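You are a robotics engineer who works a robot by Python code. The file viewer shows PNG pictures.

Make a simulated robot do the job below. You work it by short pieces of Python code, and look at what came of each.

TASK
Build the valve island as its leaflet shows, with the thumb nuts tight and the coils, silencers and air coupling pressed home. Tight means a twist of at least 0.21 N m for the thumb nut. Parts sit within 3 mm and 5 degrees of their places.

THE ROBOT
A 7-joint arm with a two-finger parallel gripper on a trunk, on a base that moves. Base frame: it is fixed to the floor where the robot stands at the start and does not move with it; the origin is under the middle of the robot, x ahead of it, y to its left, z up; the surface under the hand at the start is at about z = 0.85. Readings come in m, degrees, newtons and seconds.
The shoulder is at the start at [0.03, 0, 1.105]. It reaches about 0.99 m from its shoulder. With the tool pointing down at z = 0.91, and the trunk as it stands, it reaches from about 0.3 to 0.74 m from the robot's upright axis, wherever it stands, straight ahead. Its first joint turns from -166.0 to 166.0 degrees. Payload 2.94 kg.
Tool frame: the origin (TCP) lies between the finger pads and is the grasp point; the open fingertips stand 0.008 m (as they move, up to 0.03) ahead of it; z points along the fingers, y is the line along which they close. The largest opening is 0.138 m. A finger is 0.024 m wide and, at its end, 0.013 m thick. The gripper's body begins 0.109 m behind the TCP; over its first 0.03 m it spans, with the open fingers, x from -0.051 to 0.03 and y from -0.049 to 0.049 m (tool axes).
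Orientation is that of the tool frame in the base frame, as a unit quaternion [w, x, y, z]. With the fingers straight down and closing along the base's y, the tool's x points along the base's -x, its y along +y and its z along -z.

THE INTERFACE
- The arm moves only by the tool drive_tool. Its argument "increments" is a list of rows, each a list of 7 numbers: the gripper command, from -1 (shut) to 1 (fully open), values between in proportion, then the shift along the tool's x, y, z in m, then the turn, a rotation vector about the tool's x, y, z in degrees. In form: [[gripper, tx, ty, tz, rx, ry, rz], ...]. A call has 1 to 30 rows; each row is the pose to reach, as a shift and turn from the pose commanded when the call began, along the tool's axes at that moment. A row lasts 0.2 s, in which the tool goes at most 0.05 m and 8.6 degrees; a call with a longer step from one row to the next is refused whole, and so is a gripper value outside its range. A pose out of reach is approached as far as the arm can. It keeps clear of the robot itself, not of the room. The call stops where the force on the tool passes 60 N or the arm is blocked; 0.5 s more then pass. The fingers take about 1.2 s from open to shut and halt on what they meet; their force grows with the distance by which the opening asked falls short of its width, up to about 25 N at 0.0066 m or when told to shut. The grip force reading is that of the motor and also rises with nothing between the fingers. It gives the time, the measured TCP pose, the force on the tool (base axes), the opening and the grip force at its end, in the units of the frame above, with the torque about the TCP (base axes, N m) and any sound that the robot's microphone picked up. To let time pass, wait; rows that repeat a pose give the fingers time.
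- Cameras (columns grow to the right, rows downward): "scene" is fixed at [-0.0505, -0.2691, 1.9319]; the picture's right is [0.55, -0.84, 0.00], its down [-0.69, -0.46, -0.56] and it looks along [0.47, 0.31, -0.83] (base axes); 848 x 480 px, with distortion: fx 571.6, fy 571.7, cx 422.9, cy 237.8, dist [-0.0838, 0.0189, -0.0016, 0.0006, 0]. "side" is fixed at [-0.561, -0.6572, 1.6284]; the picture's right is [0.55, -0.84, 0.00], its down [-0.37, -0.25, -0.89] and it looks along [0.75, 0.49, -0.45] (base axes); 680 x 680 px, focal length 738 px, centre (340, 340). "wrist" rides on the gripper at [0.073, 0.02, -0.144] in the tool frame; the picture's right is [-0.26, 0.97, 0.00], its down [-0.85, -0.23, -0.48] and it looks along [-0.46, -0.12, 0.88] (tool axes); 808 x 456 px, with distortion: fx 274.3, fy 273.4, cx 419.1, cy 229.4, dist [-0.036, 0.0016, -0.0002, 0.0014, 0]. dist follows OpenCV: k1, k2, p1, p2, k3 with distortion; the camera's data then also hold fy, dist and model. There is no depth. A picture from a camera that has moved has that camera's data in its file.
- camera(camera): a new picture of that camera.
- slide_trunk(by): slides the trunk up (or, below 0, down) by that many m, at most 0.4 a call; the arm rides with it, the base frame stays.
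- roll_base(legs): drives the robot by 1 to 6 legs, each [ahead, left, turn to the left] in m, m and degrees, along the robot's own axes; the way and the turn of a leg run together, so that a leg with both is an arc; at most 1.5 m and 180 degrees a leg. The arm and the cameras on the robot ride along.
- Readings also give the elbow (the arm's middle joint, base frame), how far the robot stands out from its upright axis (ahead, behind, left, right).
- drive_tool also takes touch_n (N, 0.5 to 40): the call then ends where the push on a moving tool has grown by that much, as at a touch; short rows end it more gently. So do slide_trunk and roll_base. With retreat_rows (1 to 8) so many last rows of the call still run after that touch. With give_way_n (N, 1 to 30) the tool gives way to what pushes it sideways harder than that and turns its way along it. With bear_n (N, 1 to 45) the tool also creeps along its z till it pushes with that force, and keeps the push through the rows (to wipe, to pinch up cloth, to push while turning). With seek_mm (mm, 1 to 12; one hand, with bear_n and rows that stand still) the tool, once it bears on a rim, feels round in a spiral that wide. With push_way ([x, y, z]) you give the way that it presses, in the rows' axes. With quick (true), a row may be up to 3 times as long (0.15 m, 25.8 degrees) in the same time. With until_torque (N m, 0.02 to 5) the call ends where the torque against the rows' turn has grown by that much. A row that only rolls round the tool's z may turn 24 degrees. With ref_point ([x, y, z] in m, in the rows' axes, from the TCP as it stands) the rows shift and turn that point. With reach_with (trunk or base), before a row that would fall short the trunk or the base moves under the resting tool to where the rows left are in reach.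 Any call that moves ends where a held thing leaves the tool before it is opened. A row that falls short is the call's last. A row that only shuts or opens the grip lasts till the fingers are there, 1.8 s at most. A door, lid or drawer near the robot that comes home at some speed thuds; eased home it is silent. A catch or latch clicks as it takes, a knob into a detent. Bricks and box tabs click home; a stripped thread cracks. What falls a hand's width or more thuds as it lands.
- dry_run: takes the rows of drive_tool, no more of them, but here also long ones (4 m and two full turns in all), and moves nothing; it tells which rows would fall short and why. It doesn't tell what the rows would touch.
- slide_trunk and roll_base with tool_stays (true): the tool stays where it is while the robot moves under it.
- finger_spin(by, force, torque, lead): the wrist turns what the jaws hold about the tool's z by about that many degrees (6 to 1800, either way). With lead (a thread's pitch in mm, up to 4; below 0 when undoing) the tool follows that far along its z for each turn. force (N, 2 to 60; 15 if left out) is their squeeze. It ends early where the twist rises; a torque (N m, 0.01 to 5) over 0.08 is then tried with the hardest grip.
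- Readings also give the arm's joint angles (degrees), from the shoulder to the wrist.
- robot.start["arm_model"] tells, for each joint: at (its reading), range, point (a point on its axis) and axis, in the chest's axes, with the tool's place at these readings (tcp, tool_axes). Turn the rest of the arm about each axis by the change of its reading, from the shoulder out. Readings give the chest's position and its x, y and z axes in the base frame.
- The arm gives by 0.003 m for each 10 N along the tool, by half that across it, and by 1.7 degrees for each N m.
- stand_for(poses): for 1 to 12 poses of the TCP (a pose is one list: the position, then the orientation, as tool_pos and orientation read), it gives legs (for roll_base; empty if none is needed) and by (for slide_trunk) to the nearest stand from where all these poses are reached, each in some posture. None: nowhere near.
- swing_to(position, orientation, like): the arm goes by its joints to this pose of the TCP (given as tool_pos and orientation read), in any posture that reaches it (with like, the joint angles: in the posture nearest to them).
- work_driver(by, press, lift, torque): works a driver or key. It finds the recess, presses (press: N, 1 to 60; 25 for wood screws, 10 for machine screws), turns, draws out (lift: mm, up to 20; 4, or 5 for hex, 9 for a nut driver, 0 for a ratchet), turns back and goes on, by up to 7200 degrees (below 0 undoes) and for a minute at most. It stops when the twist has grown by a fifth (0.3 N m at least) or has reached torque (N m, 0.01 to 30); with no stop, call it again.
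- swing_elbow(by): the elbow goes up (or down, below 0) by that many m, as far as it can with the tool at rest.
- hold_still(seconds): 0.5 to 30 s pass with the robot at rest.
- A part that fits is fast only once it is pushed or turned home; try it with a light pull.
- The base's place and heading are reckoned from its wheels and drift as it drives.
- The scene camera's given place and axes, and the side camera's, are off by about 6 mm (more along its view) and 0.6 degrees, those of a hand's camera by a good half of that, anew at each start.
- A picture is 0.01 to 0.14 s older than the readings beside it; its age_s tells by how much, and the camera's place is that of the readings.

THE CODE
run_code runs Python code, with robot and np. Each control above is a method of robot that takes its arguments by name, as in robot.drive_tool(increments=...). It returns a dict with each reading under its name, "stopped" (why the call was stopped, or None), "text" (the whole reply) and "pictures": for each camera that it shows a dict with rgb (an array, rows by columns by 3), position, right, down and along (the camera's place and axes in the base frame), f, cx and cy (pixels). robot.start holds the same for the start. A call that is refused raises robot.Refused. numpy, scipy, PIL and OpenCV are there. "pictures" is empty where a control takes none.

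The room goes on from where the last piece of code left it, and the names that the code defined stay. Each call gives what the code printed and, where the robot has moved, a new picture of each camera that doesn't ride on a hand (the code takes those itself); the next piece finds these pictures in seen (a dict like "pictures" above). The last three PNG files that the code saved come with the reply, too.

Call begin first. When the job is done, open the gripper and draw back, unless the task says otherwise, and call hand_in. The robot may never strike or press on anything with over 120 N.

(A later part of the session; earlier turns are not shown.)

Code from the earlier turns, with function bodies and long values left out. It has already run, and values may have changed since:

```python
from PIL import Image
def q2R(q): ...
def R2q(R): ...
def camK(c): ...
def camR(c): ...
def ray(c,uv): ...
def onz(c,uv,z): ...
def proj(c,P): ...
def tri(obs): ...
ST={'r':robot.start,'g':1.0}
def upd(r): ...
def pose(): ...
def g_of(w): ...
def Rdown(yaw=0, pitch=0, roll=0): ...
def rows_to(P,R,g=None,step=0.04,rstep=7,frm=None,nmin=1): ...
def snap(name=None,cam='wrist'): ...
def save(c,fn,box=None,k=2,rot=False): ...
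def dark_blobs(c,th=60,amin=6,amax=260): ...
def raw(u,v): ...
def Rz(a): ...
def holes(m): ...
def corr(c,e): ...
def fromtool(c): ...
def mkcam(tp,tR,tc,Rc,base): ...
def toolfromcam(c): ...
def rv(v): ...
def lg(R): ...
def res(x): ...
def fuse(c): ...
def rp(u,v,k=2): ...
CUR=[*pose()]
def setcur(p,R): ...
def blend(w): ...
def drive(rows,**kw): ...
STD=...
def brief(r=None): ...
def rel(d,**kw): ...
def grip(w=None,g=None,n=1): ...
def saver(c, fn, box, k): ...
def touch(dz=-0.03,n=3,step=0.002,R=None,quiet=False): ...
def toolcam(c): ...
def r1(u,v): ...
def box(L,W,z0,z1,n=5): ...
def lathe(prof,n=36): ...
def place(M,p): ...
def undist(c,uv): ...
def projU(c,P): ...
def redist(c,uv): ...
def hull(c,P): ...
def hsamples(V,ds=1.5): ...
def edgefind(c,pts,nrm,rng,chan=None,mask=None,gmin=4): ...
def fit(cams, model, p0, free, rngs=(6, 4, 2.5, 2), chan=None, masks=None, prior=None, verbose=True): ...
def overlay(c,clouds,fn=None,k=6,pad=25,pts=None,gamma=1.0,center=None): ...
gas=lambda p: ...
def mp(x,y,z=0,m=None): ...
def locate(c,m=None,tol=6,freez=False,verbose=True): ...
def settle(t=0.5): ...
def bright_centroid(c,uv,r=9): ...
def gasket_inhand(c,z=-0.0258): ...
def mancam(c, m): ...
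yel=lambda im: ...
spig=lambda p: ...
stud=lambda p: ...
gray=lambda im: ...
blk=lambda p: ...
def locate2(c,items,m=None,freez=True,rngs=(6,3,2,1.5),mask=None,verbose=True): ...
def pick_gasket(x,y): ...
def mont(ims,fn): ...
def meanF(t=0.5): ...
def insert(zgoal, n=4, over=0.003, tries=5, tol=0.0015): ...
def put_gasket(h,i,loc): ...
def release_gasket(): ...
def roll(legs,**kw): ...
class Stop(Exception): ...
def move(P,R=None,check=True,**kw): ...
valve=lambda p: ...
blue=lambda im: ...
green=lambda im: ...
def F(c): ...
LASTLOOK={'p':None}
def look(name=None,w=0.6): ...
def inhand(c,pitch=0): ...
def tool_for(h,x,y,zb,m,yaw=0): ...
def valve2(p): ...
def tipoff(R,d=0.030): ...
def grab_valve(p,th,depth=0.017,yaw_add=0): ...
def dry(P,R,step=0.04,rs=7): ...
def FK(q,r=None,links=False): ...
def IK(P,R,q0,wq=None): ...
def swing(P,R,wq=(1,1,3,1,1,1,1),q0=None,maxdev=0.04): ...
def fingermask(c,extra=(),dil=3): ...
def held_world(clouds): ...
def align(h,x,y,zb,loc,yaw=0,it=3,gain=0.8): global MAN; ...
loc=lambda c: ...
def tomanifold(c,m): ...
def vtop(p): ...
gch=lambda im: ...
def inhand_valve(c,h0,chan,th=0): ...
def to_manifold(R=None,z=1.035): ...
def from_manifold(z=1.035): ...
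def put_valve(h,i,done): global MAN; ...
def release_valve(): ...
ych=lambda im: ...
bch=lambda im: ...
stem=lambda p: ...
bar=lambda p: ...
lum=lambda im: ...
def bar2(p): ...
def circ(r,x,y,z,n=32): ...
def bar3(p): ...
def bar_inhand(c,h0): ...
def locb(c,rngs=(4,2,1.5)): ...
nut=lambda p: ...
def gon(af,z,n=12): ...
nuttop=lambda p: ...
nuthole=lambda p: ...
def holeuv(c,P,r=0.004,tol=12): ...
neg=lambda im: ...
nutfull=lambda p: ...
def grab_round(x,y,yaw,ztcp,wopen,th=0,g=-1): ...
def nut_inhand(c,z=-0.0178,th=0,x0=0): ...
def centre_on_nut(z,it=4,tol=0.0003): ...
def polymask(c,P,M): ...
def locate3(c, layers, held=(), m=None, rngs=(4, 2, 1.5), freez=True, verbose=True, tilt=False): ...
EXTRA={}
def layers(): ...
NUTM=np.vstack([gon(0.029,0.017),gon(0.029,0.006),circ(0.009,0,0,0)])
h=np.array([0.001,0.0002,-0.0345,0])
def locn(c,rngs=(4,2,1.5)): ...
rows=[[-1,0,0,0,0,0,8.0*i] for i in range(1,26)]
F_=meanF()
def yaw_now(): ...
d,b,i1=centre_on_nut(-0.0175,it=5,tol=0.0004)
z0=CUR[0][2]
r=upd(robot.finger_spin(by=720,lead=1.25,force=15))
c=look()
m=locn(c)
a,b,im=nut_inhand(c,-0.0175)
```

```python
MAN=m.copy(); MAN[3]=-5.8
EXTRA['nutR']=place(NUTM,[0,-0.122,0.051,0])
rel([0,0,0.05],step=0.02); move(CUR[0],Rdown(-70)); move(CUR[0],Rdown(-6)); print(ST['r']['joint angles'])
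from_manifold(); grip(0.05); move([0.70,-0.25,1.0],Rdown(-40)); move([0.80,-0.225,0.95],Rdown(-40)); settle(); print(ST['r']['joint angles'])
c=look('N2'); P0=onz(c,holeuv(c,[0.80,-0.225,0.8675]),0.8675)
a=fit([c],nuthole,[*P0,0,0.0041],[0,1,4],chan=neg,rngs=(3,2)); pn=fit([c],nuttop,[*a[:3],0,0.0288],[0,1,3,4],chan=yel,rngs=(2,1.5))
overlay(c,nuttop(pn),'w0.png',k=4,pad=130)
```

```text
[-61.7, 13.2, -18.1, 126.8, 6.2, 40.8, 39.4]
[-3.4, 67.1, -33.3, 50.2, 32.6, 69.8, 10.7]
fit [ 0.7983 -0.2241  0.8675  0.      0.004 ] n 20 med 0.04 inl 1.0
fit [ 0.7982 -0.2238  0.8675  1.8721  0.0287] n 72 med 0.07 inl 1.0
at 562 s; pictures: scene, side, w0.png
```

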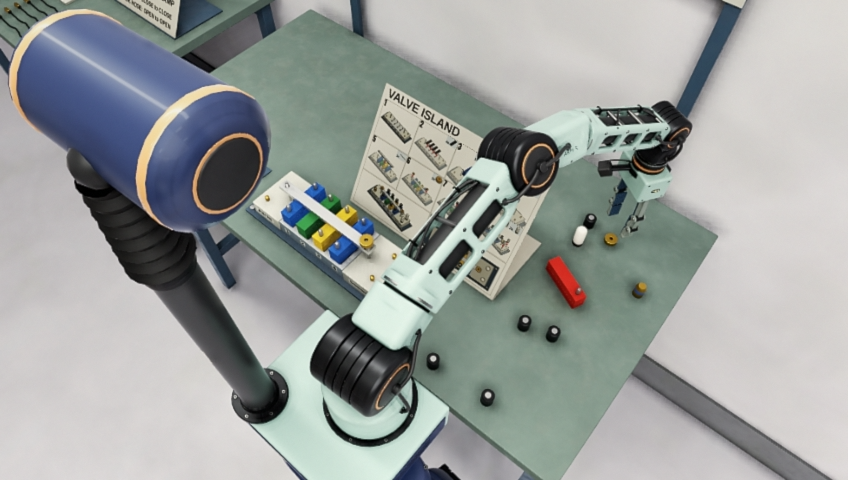

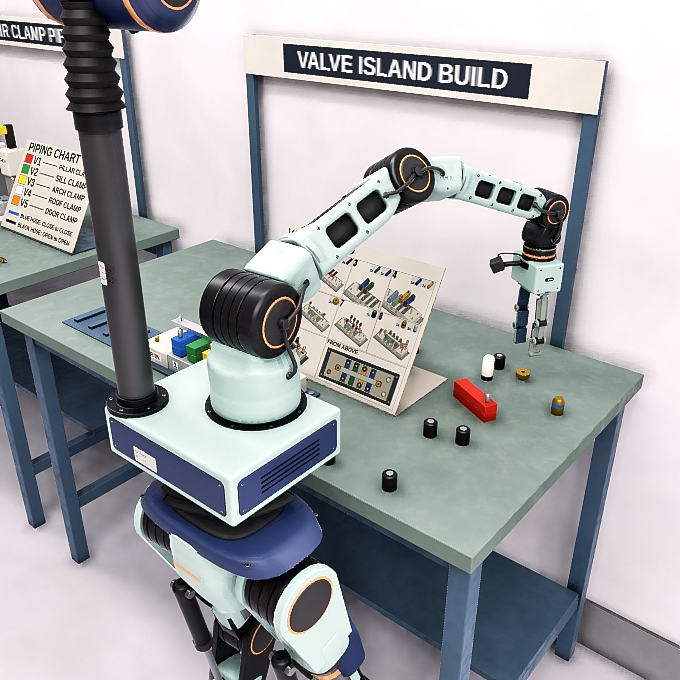

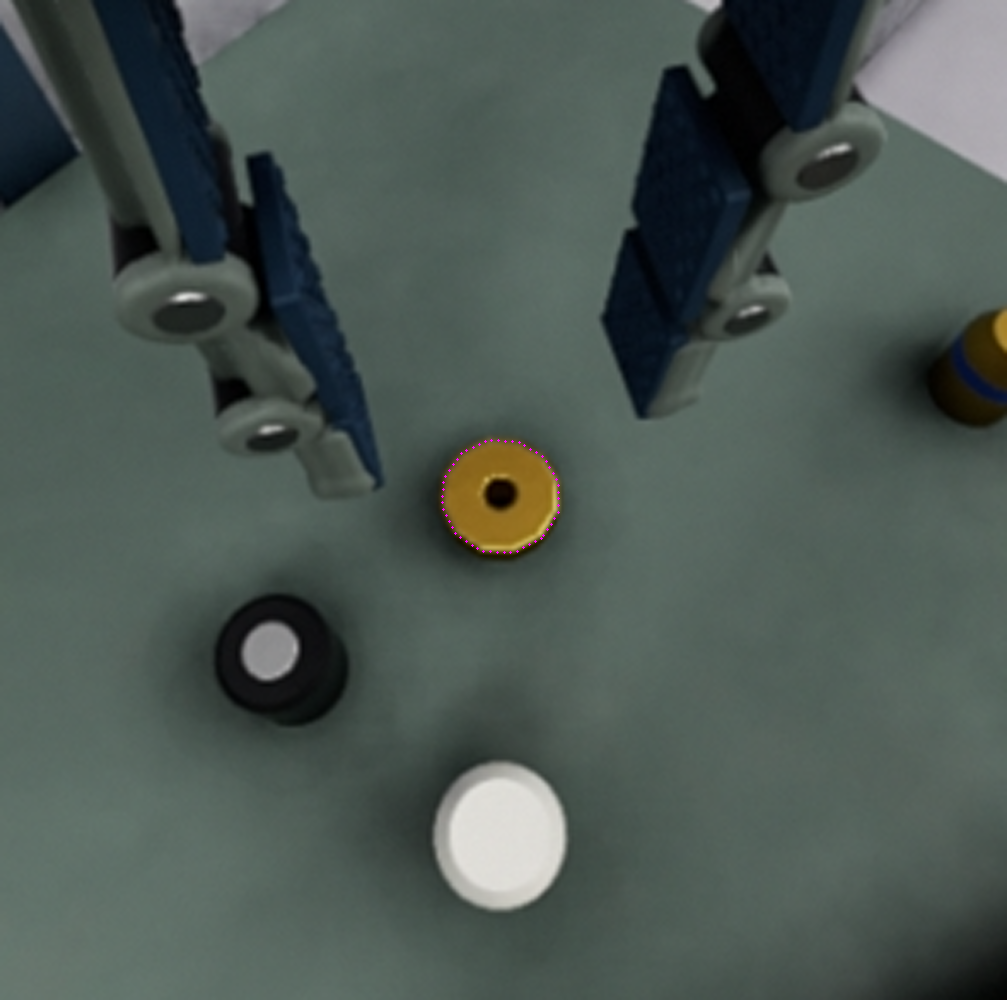

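```python
grip(0.042); move([pn[0],pn[1],0.925],Rdown(-60),step=0.015)
r=touch(0.885-CUR[0][2],2.5,0.0025,quiet=True); assert not r['stopped']; settle()
d,b,i1=centre_on_nut(-0.0175,it=4,tol=0.0005)
grip(0.032); r=grip(g=-1); brief(r)
rel([0,0,0.01],step=0.004); move([0.78,-0.23,1.0],step=0.03); settle(); c2=look(); a,b,i2=nut_inhand(c2,-0.0175); mont([i1,i2],'w0.png')
h=np.array([(a[0]+b[0])/2,0.0002,-0.0345,0])
```

```text
fit [ 0.0003 -0.0016 -0.0175  0.      0.0042] n 26 med 0.04 inl 1.0
fit [ 0.     -0.0015 -0.0175  2.0866  0.0285] n 91 med 0.08 inl 1.0
  off mm [ 0.1603 -1.5263] flat 2.0865501918184313
fit [-0.0007 -0.0006 -0.0175  0.      0.0041] n 26 med 0.07 inl 1.0
fit [-0.001  -0.0006 -0.0175  2.2791  0.0285] n 92 med 0.08 inl 1.0
  off mm [-0.8701 -0.6281] flat 2.2790564879967574
fit [ 0.0003 -0.0005 -0.0175  0.      0.0041] n 26 med 0.05 inl 1.0
fit [ 0.     -0.0005 -0.0175  1.7759  0.0285] n 91 med 0.07 inl 1.0
  off mm [ 0.1481 -0.531 ] flat 1.7759104953448313
fit [ 0.0002  0.0004 -0.0175  0.      0.0041] n 26 med 0.06 inl 1.0
fit [-0.0001  0.0005 -0.0175  2.0201  0.0285] n 92 med 0.06 inl 1.0
  off mm [0.0807 0.4233] flat 2.020141657798843
t 571.4 pos [0.7979, -0.2246, 0.8856] F [-0.1, 0.3, -0.7] T [0.02, 0.02, -0.02] w 0.0289 gf 25.1 stop None {'mean force': [0.07, 0.06, 0.11]}
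fit [ 0.0004  0.0003 -0.0175  0.      0.0041] n 26 med 0.13 inl 0.85
fit [-0.      0.0002 -0.0175  1.5862  0.0283] n 91 med 0.09 inl 1.0
at 574 s; pictures: scene, side, w0.png
```

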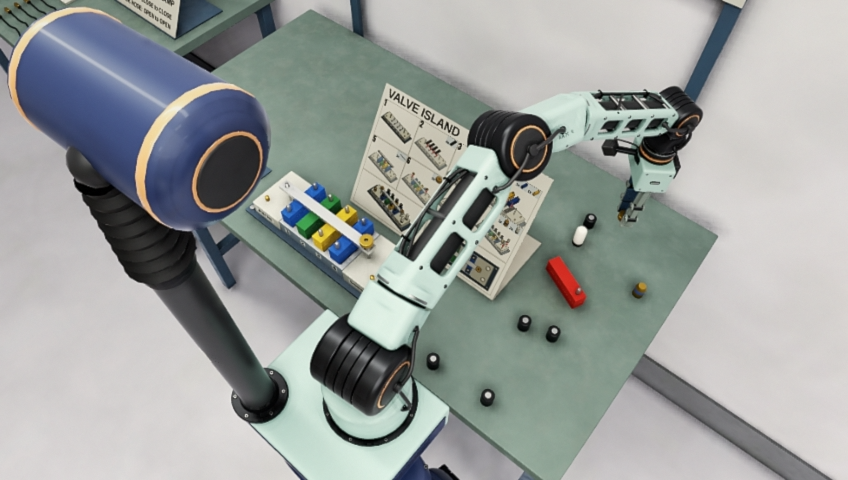

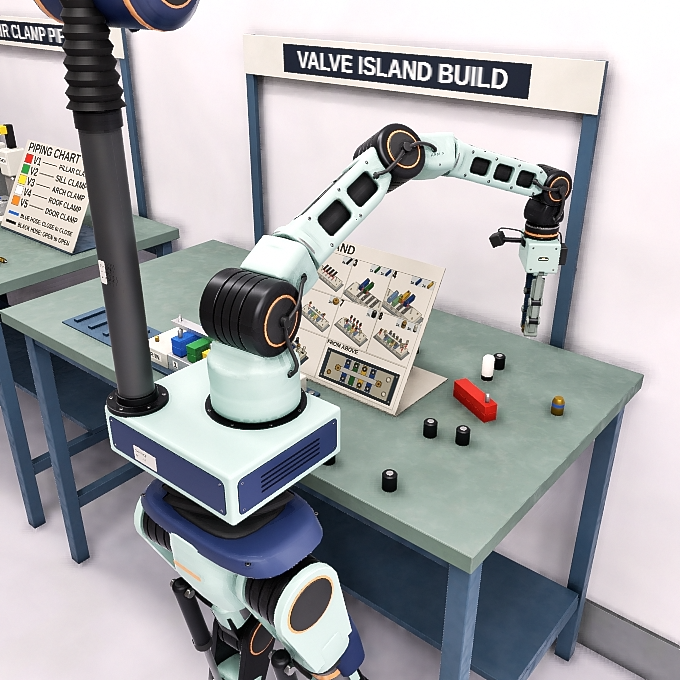

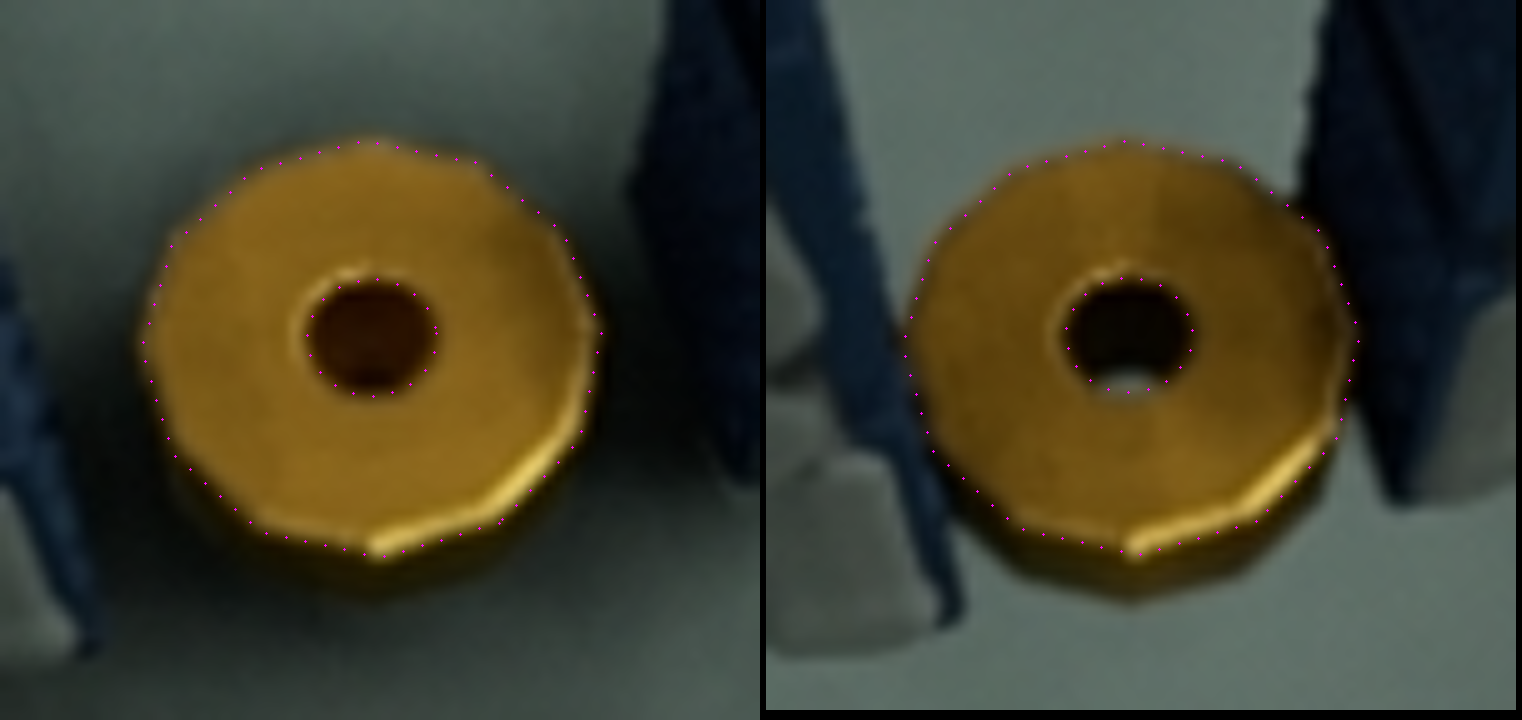

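```python
move([0.68,-0.24,1.03],Rdown(-30)); to_manifold()
YS=110
P,R=tool_for(h,0,0.122,0.085,MAN,YS); move([0.46,0.28,1.035],Rdown(50)); move([P[0],P[1],1.03],R); move(P,R,step=0.01); settle(); print(ST['r']['joint angles'])
c=look(); MAN=locn(c,(6,4,2,1.5))
P,R=tool_for(h,0,0.122,0.069,MAN,YS); move(P,R,step=0.004); settle()
c=align(h,0,0.122,0.066,locn,yaw=YS,it=4,gain=0.7)
r=touch(-0.016,3,0.0007,quiet=True); F_=meanF(); print(F_,r['stopped'])
c=look(); m=locn(c); print('nut bottom',CUR[0][2]+h[2]-m[2],Rz(-m[3])@(tool_for(h,0,0.122,0.06,m,YS)[0]-CUR[0]))
a,b,im=nut_inhand(c,-0.0175); mont([im,overlay(c,[place(f,m) for f,o in layers() if f is not None][:9],k=2)],'w0.png')
```

```text
[-59.0, 40.0, 5.9, 84.5, -4.6, 55.8, -43.9]
loc [ 0.447   0.3093  0.895  -5.7507] n 907 med 0.31 inl 0.8
loc [ 0.4473  0.3097  0.895  -5.6705] n 967 med 0.3 inl 0.82
  corr mm [ 0.51  0.45 -3.38] rot [ 0.06 -0.07  0.2 ]
loc [ 0.4461  0.3096  0.8947 -5.9965] n 973 med 0.28 inl 0.82
  corr mm [-0.34 -0.06 -0.3 ] rot [ 0.    0.   -0.33]
loc [ 0.4459  0.3098  0.895  -6.0158] n 977 med 0.29 inl 0.8
  corr mm [-0.27  0.17  0.31] rot [ 0.    0.   -0.02]
[ 1.03 -0.27  0.23] stopped in row 17: the force on the tool changed by as much as was asked; the commanded pose now lies on the row's line, as far along as the tool got
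loc [ 0.4461  0.3099  0.8959 -5.9429] n 1003 med 0.3 inl 0.79
nut bottom 0.05581204360204883 [-0.0003  0.0003  0.0042]
fit [-0.0001  0.0006 -0.0175  0.      0.0045] n 28 med 0.1 inl 1.0
fit [-0.0001  0.0006 -0.0175 -5.2575  0.0277] n 89 med 0.08 inl 1.0
at 594 s; pictures: scene, side, w0.png
```

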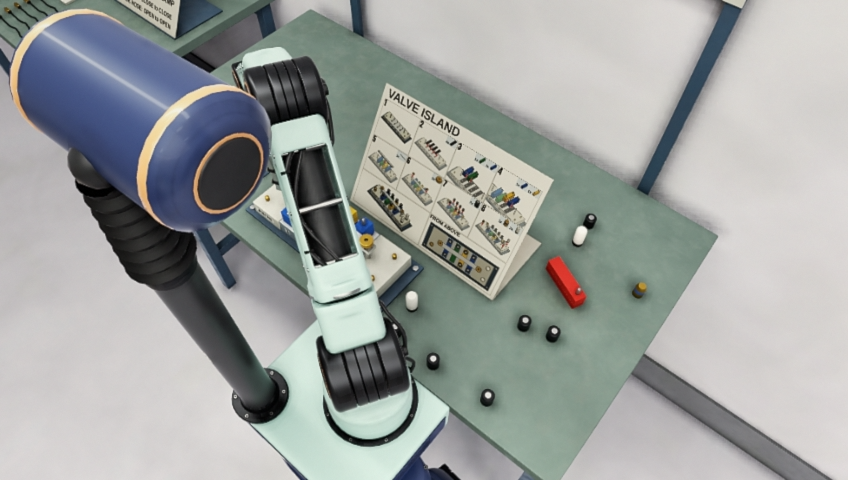

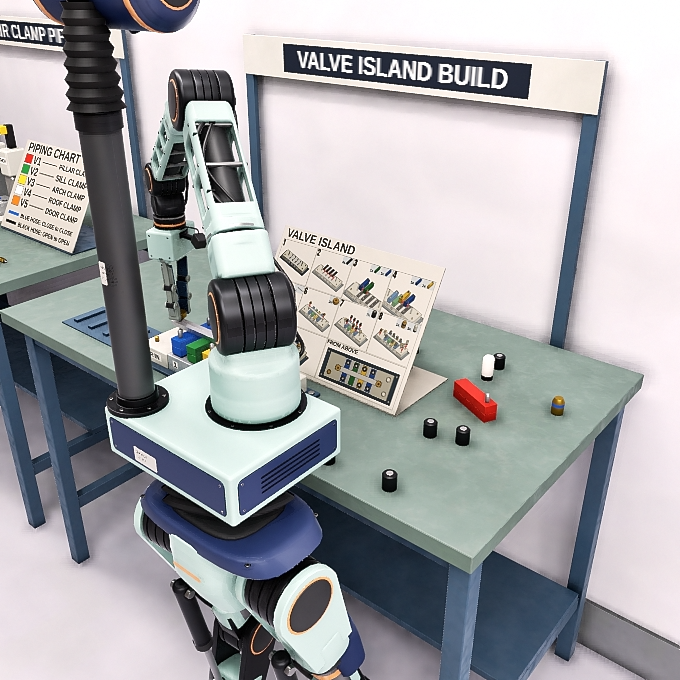

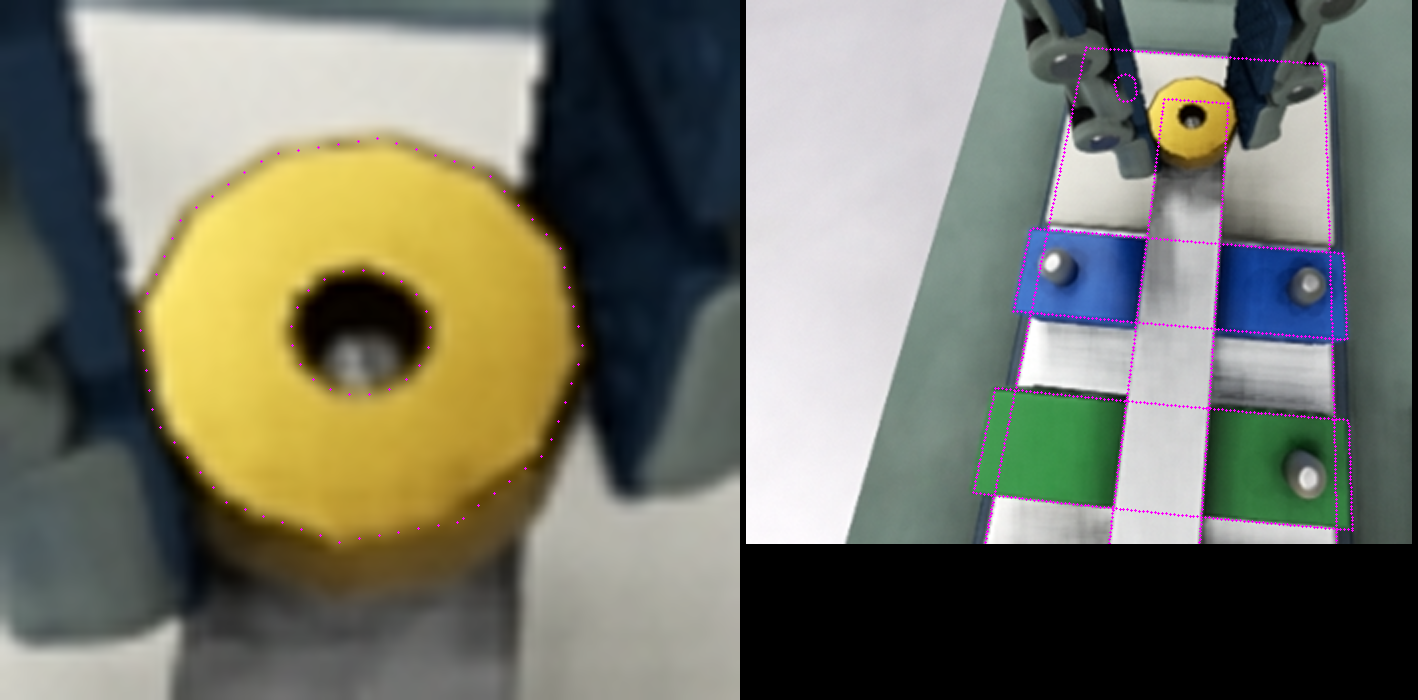

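```python
MAN=m.copy()
rows=[[-1,0,0,0,0,0,8.0*i] for i in range(1,25)]
r=drive(rows,bear_n=4,until_torque=0.1); setcur(*pose()); brief(r); print(r['joint angles'])
z0=CUR[0][2]; r=touch(0.004,6,0.0005,quiet=True); print('pull:',r['stopped'],CUR[0][2]-z0)
assert r['stopped']
grip(0.040); move(CUR[0],Rdown(-10)); move(CUR[0],Rdown(70)); settle()
d,b,i1=centre_on_nut(-0.0175,it=4,tol=0.0005)
z0=CUR[0][2]
r=upd(robot.finger_spin(by=1080,lead=1.25,force=15)); brief(r); setcur(*pose()); ST['g']=g_of(r['gripper_width'])
print(CUR[0][2]-z0,yaw_now(),r['joint angles'])
c=look(); m=locn(c); print('TCP rel stud',Rz(-m[3])@(CUR[0]-mp(0,0.122,0,m)))
a,b,im=nut_inhand(c,-0.0175); mont([i1,im],'w0.png')
```

```text
t 598.8 pos [0.46, 0.4317, 0.9859] F [1.1, 2.3, 5.1] T [-0.04, 0.01, 0.01] w 0.0277 gf 24.4 stop None {}
[-85.7, 47.3, -34.9, 85.9, 30.4, 56.1, 124.3]
pull: None 0.0040000000000000036
Traceback (most recent call last):
  File "code88", line 6, in <module>
    assert r['stopped']
           ~^^^^^^^^^^^
AssertionError
at 601 s; pictures: scene, side
```

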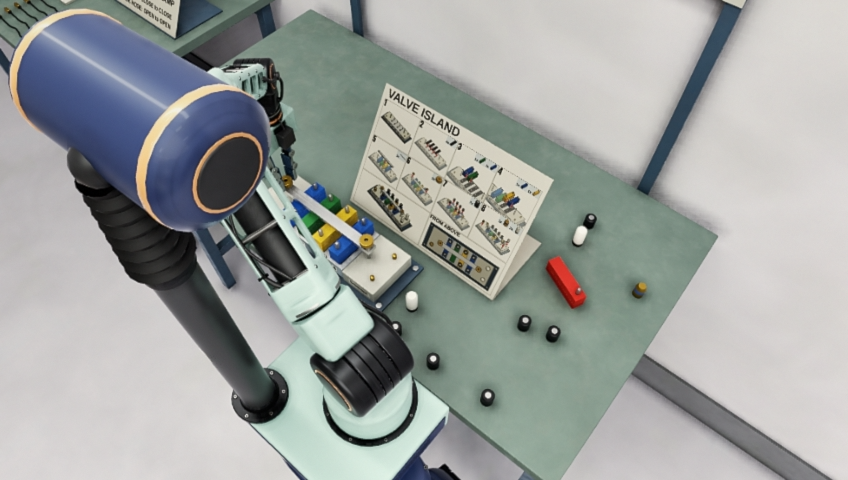

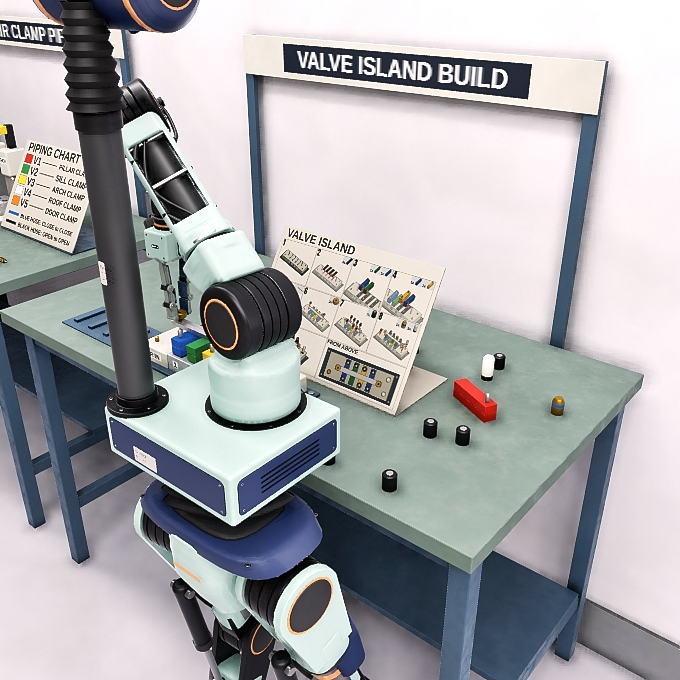

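```python
brief(); print(meanF())
c=look(); m=locn(c); print('nut bottom',CUR[0][2]+h[2]-m[2],Rz(-m[3])@(CUR[0]-mp(0,0.122,0,m)))
a,b,im=nut_inhand(c,-0.0175); Image.fromarray(im).save('w0.png')
```

```text
t 600.6 pos [0.46, 0.4317, 0.9859] F [0.9, 4.3, -3.9] T [0.05, -0.01, -0.01] w 0.0277 gf 25.5 stop None {}
[ 1.72  3.89 -3.26]
loc [ 0.4489  0.3099  0.9067 -5.4583] n 464 med 0.19 inl 0.86
nut bottom 0.048713021793346356 [-0.0005  0.0003  0.0832]
fit [-0.0004  0.0004 -0.0175  0.      0.0046] n 27 med 0.13 inl 1.0
fit [-0.0002  0.0003 -0.0175 -3.8664  0.0279] n 90 med 0.15 inl 1.0
at 601 s; pictures: scene, side, w0.png
```

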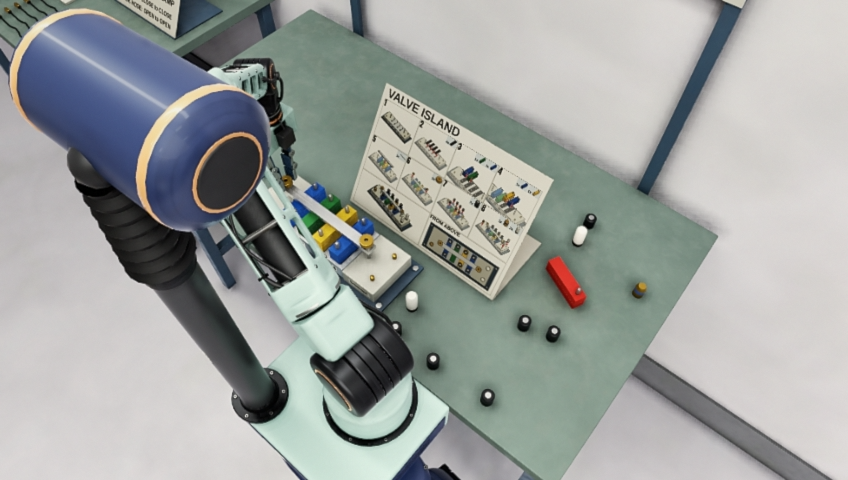

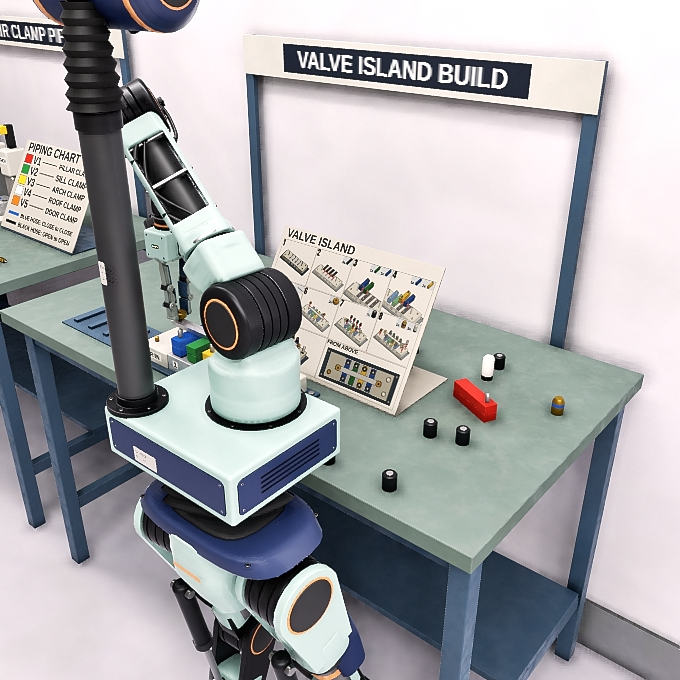

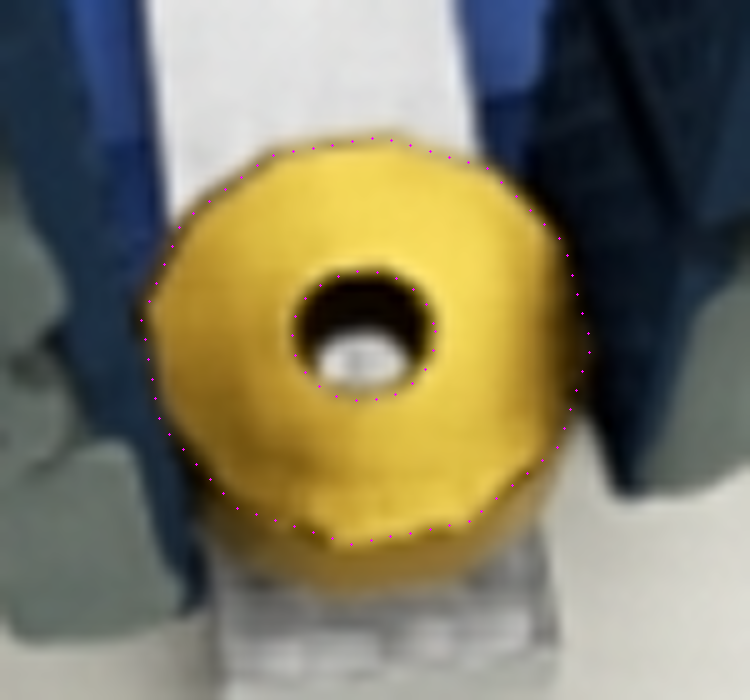

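```python
rel([0,0,-0.0012],step=0.001); grip(0.040); setcur(pose()[0],CUR[1]); print(CUR[0])
move([*CUR[0][:2],0.9850],Rdown(-10)); move(CUR[0],Rdown(70)); settle()
d,b,i1=centre_on_nut(-0.0175,it=4,tol=0.0005)
c=look(); m=locn(c); print('TCP rel stud',Rz(-m[3])@(CUR[0]-mp(0,0.122,0,m)))
z0=CUR[0][2]
r=upd(robot.finger_spin(by=900,lead=1.25,force=15)); brief(r); setcur(*pose()); ST['g']=g_of(r['gripper_width'])
print(CUR[0][2]-z0,yaw_now(),r['joint angles'])
c=look(); m=locn(c); print('TCP rel stud',Rz(-m[3])@(CUR[0]-mp(0,0.122,0,m)))
a,b,im=nut_inhand(c,-0.0175); mont([i1,im],'w0.png')
```

```text
[0.4596 0.4296 0.985 ]
fit [-0.0009  0.0002 -0.0175  0.      0.0043] n 27 med 0.11 inl 1.0
fit [ -0.001    0.0002  -0.0175 -10.8339   0.0278] n 90 med 0.14 inl 1.0
  off mm [-0.9577  0.1896] flat -10.833923776485054
fit [-0.0009  0.0002 -0.0175  0.      0.0043] n 27 med 0.09 inl 1.0
fit [ -0.001    0.0002  -0.0175 -10.4585   0.0278] n 90 med 0.14 inl 1.0
  off mm [-0.9589  0.183 ] flat -10.458502328546054
fit [ 0.0005  0.0003 -0.0175  0.      0.0043] n 27 med 0.1 inl 1.0
fit [  0.0003   0.0004  -0.0175 -11.2211   0.0278] n 90 med 0.11 inl 1.0
  off mm [0.4109 0.3617] flat -11.221109903159421
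fit [ 0.0006 -0.001  -0.0175  0.      0.0044] n 27 med 0.13 inl 1.0
fit [  0.0005  -0.001   -0.0175 -11.691    0.0278] n 89 med 0.11 inl 1.0
  off mm [ 0.5757 -0.985 ] flat -11.691027283991666
loc [ 0.4475  0.3093  0.8947 -5.6149] n 1197 med 0.26 inl 0.8
TCP rel stud [-0.0007 -0.0009  0.0911]
t 659.6 pos [0.4604, 0.4305, 0.9833] F [0.1, -0.9, -0.1] T [-0.03, 0.0, 0.03] w 0.045 gf 0.1 stop None {'mean force': [-0.22, -0.03, -0.05], 'fingers rolled': 900.0, 'strokes': 6}
-0.002436502573453736 -110.36402350046357 [-79.5, 45.3, -25.7, 85.4, 23.2, 54.7, 151.3]
loc [ 0.4483  0.3094  0.898  -6.2331] n 563 med 0.38 inl 0.77
TCP rel stud [-0.0011 -0.0003  0.0853]
fit [-0.0015  0.0006 -0.0175  0.      0.0046] n 28 med 0.15 inl 1.0
fit [-0.0014  0.0004 -0.0175 -1.9314  0.0276] n 90 med 0.23 inl 0.98
at 660 s; pictures: scene, side, w0.png
```

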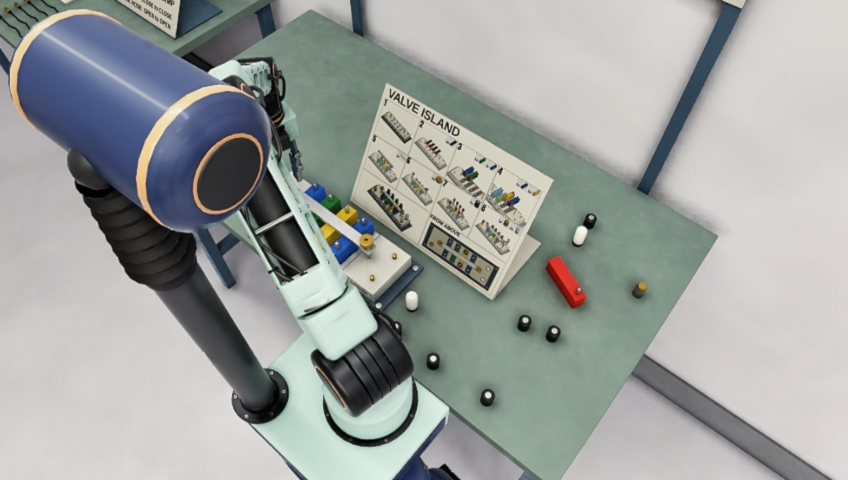

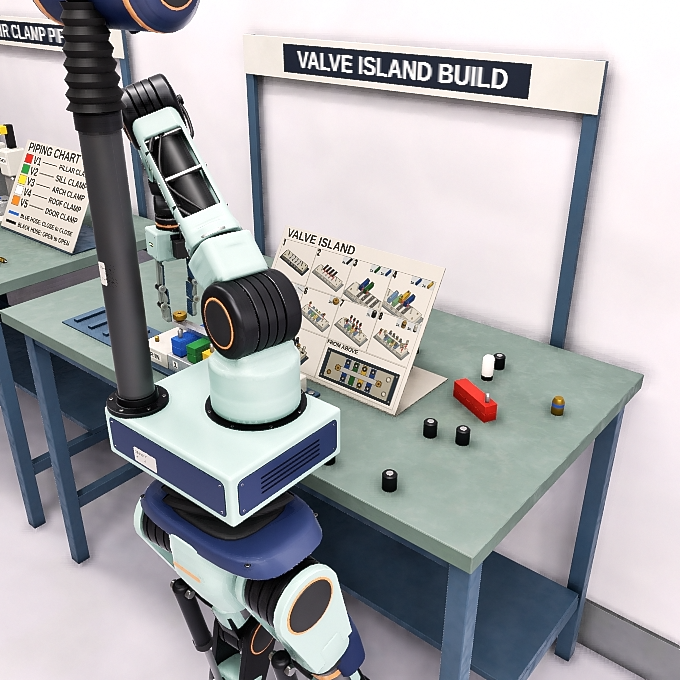

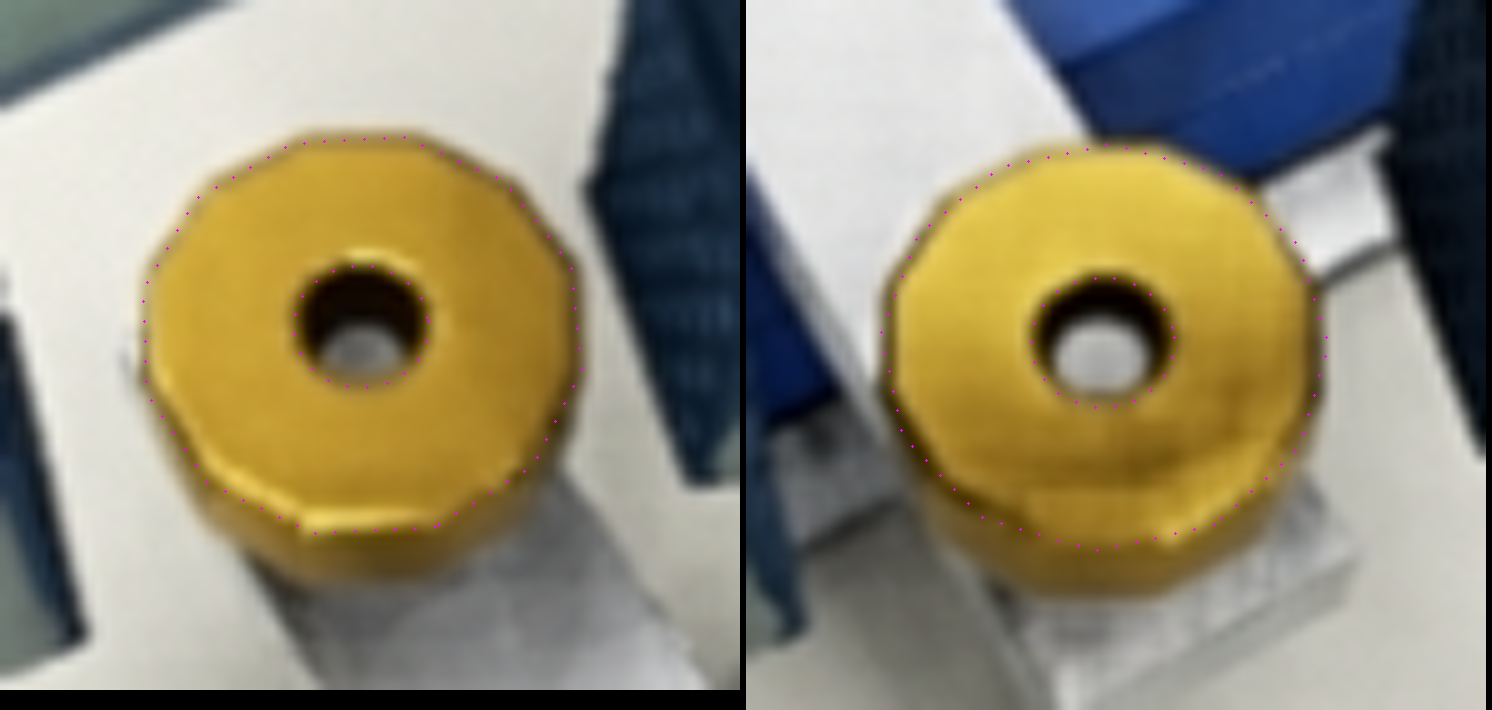

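```python
def over_stud(y,zrel,yaw=70):
    global MAN
    if abs(yaw_now()-yaw)>100: move(CUR[0],Rdown((yaw_now()+yaw)/2))
    move(CUR[0],Rdown(yaw)); settle(); LASTLOOK['p']=None
    for i in range(4):
        c=look(); m=locate3(c,layers(),[place(NUTM,[*mp(0,y,0.051),0])],verbose=False); MAN=m.copy()
        d=mp(0,y,zrel,m)-CUR[0]; print('  to stud mm',np.round(d*1000,2),m[:4])
        if np.linalg.norm(d[:2])<0.00045 and abs(d[2])<0.001: break
        rel(d*[0.7,0.7,1],step=0.002); settle()
def spin(**kw):
    r=upd(robot.finger_spin(**kw)); brief(r); setcur(*pose()); ST['g']=g_of(r['gripper_width']); return r
MAN[:4]=[0.4473,0.3095,0.895,-5.8]
over_stud(0.122,0.0865)
r=spin(by=1080,lead=1.25,force=15); print(r['text'][-400:])
c=look(); a,b,im=nut_inhand(c,-0.0175); Image.fromarray(im).save('w0.png')
```

```text
to stud mm [-0.33 -0.17 -0.97] [ 0.4478  0.3096  0.8959 -5.7529]
t 716.3 pos [0.4595, 0.4308, 0.9808] F [0.0, -0.3, -0.1] T [-0.01, 0.01, 0.03] w 0.045 gf 0.1 stop it turns too hard, or the strokes slip, at about 0.34 N m {'mean force': [-0.03, 0.06, 0.11], 'fingers rolled': 615.0, 'strokes': 7}
]
elbow: [0.3325, 0.1675, 1.4404]
trunk travel left (down, up): [-0.422, 0.032]
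robot x, y, heading: [0.1233, -0.0343, -6.2]
stands out: [0.343, 0.283, 0.556, 0.283]
chest position: [0.1226, -0.0404, 1.1999]
chest axes: [[0.9947, -0.1026, 0.0], [0.1026, 0.9947, 0.0], [0.0, 0.0, 1.0]]
stops so far: 1
fingers rolled: 615.0
strokes: 7
stopped: it turns too hard, or the strokes slip, at about 0.34 N m
fit [-0.0003  0.0006 -0.0175  0.      0.0043] n 27 med 0.05 inl 1.0
fit [-0.0006  0.0008 -0.0175 -4.9701  0.0284] n 90 med 0.22 inl 0.97
at 716 s; pictures: scene, side, w0.png
```

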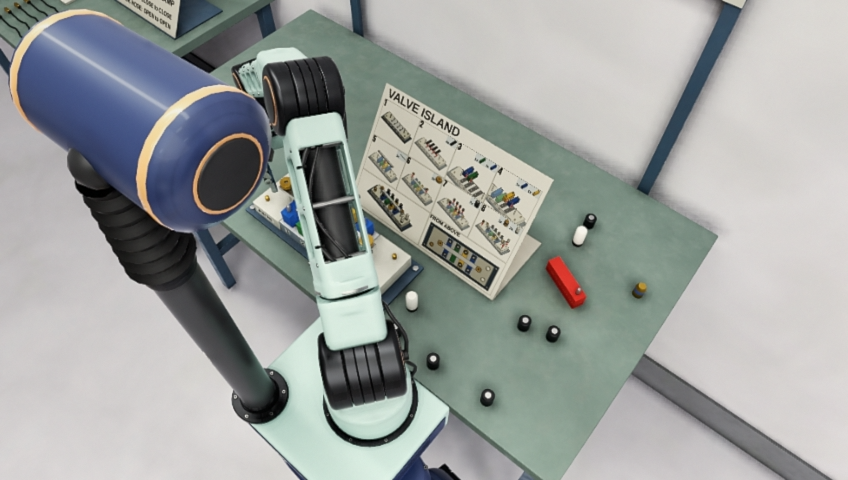

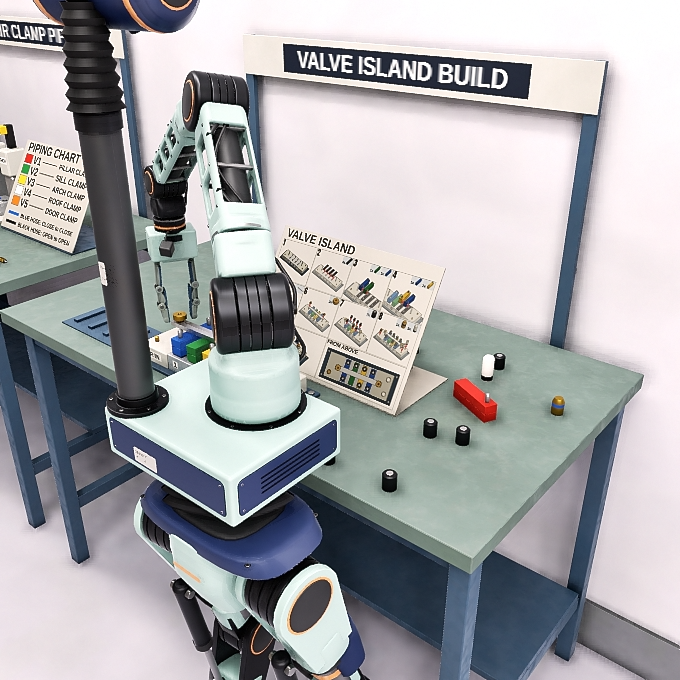

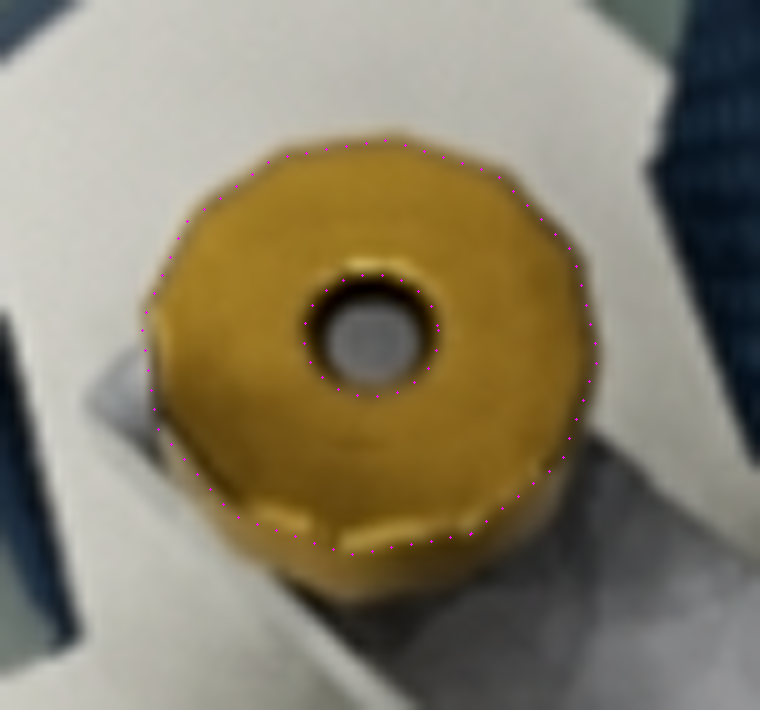

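```python
EXTRA['nutL']=place(NUTM,[0,0.122,0.049,0])
rel([0,0,0.045],step=0.02); P=mp(0,-0.122,0.13); move(P,Rdown(70)); settle(); LASTLOOK['p']=None
c=look(); MAN=locate3(c,layers(),rngs=(6,4,2,1.5)); P=mp(0,-0.122,0.11); move(P,step=0.01)
r=touch(MAN[2]+0.0865-CUR[0][2],2.5,0.002,quiet=True); assert not r['stopped']
over_stud(-0.122,0.0865)
r=spin(by=1260,lead=1.25,force=15)
c=look(); a,b,im=nut_inhand(c,-0.0175); Image.fromarray(im).save('w0.png')
```

```text
loc [ 0.4471  0.309   0.896  -5.6629] n 651 med 0.34 inl 0.82
  to stud mm [ 0.45 -0.16  2.23] [ 0.4474  0.3092  0.8972 -5.814 ]
  to stud mm [ 0.43 -0.09 -0.12] [ 0.4477  0.3091  0.8971 -5.8186]
t 750.9 pos [0.4353, 0.1888, 0.9827] F [0.3, 0.1, -0.1] T [-0.02, 0.0, 0.0] w 0.045 gf 0.0 stop it turns too hard, or the strokes slip, at about 0.18 N m {'mean force': [-0.01, -0.01, 0.01], 'fingers rolled': 387.0, 'strokes': 4}
fit [-0.0004  0.0004 -0.0175  0.      0.0046] n 27 med 0.07 inl 1.0
fit [-0.0006  0.0004 -0.0175 -0.2205  0.0278] n 84 med 0.21 inl 1.0
at 751 s; pictures: scene, side, w0.png
```

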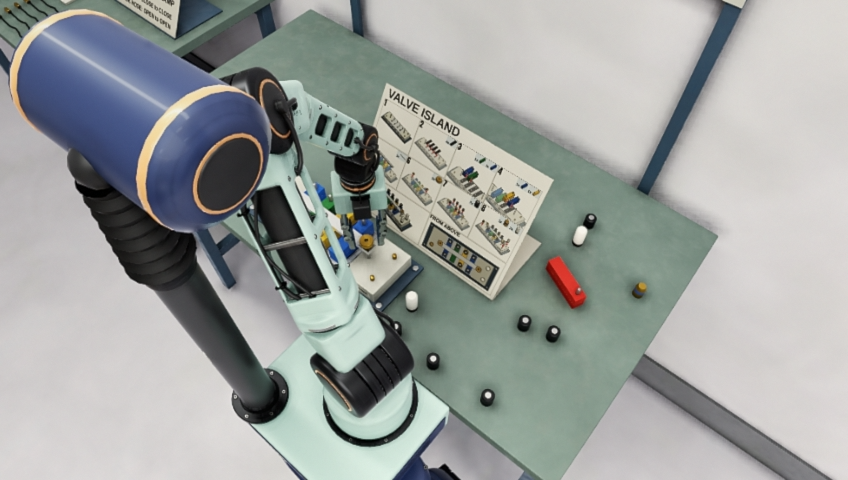

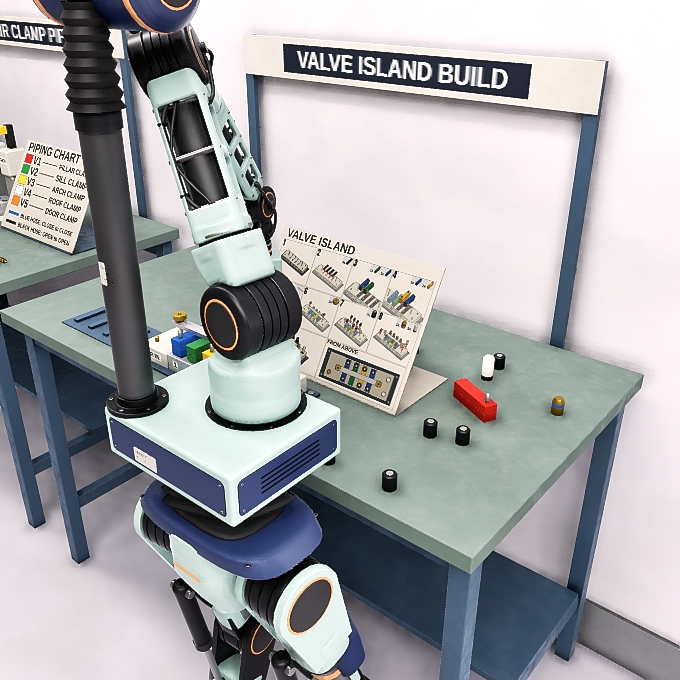

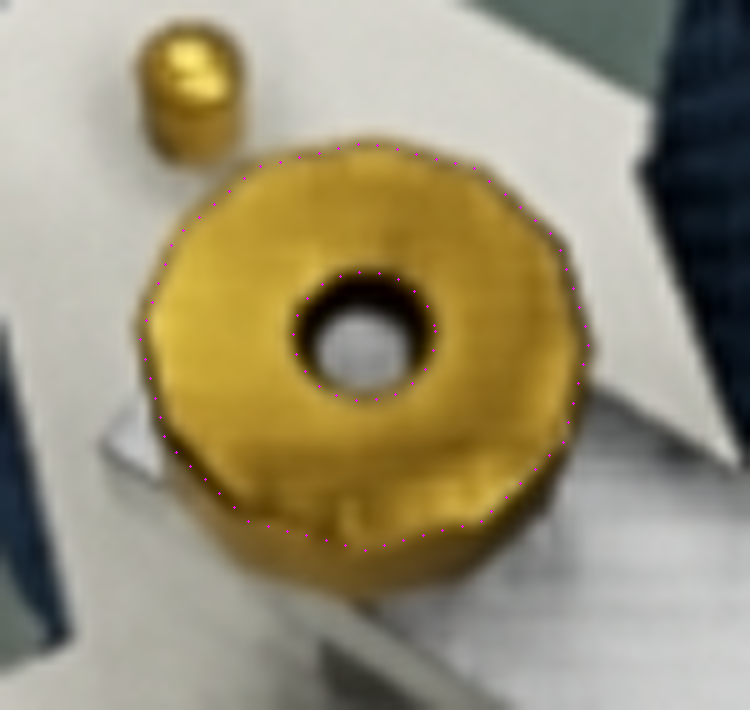

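```python
print(yaw_now(),ST['r']['joint angles'])
over_stud(-0.122,0.0850)
def twist_steps(n,deg,tmax=0.30):
    out=[]
    for i in range(n):
        r=drive([[-1,0,0,1.25e-3*deg/360,0,0,deg],[-1,0,0,1.25e-3*deg/360,0,0,deg],[-1,0,0,1.25e-3*deg/360,0,0,deg]])
        setcur(CUR[0]+[0,0,-1.25e-3*deg/360],CUR[1]@rv([0,0,deg]))
        T=np.mean([r['wrist_torque'][2],settle()['wrist_torque'][2]])
        yy=np.degrees(np.arctan2(*(pose()[1]@Rdown(0).T)[1::-1,0]))
        print(i,'cmd',round(yaw_now(),1),'meas',round(yy,1),'Tz',round(T,3),'F',ST['r']['mean force'],'w',r['gripper_width'],{k:v for k,v in r.items() if k not in STD and k!='mean force'})
        if abs(T)>tmax: break
grip(0.032); r=grip(g=-1); brief(r)
twist_steps(10,8,0.27)
c=look(); a,b,im=nut_inhand(c,-0.0175); Image.fromarray(im).save('w0.png')
```

```text
-136.82253867358045 [-85.6, 25.9, -46.1, 128.8, 31.7, 36.8, 147.1]
  to stud mm [-0.78 -0.56 -0.04] [ 0.4468  0.3097  0.8962 -5.8305]
  to stud mm [-0.77 -0.58 -0.11] [ 0.4462  0.3093  0.8961 -5.7622]
  to stud mm [ 0.01 -0.45  0.77] [ 0.4467  0.309   0.8969 -5.9025]
t 761.3 pos [0.4354, 0.1887, 0.9811] F [1.2, -0.3, 0.8] T [-0.03, -0.03, -0.02] w 0.0289 gf 25.1 stop None {'mean force': [1.37, -0.45, 0.36]}
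0 cmd 62.0 meas 62.3 Tz 0.05 F [4.36, -0.54, -0.23] w 0.0276 {}
1 cmd 54.0 meas 54.7 Tz 0.125 F [2.64, -0.09, -0.28] w 0.0276 {}
2 cmd 46.0 meas 46.7 Tz 0.14 F [4.49, 1.04, 0.1] w 0.0276 {}
3 cmd 38.0 meas 38.5 Tz 0.1 F [3.65, 1.14, 0.25] w 0.0276 {}
4 cmd 30.0 meas 30.5 Tz 0.135 F [2.61, 0.25, -0.36] w 0.0276 {}
5 cmd 22.0 meas 22.3 Tz 0.13 F [2.88, 0.58, 0.1] w 0.0276 {}
6 cmd 14.0 meas 14.7 Tz 0.125 F [3.91, 1.22, -0.24] w 0.0276 {}
7 cmd 6.0 meas 6.5 Tz 0.14 F [3.97, 1.28, -0.16] w 0.0276 {}
8 cmd -2.0 meas -1.5 Tz 0.15 F [2.82, 0.95, -0.28] w 0.0276 {}
9 cmd -10.0 meas -9.5 Tz 0.18 F [3.91, 2.4, 0.51] w 0.0276 {}
fit [-0.0007  0.0003 -0.0175  0.      0.0041] n 26 med 0.1 inl 1.0
fit [-0.0013  0.0003 -0.0175 10.253   0.0283] n 92 med 0.16 inl 0.99
at 773 s; pictures: scene, side, w0.png
```

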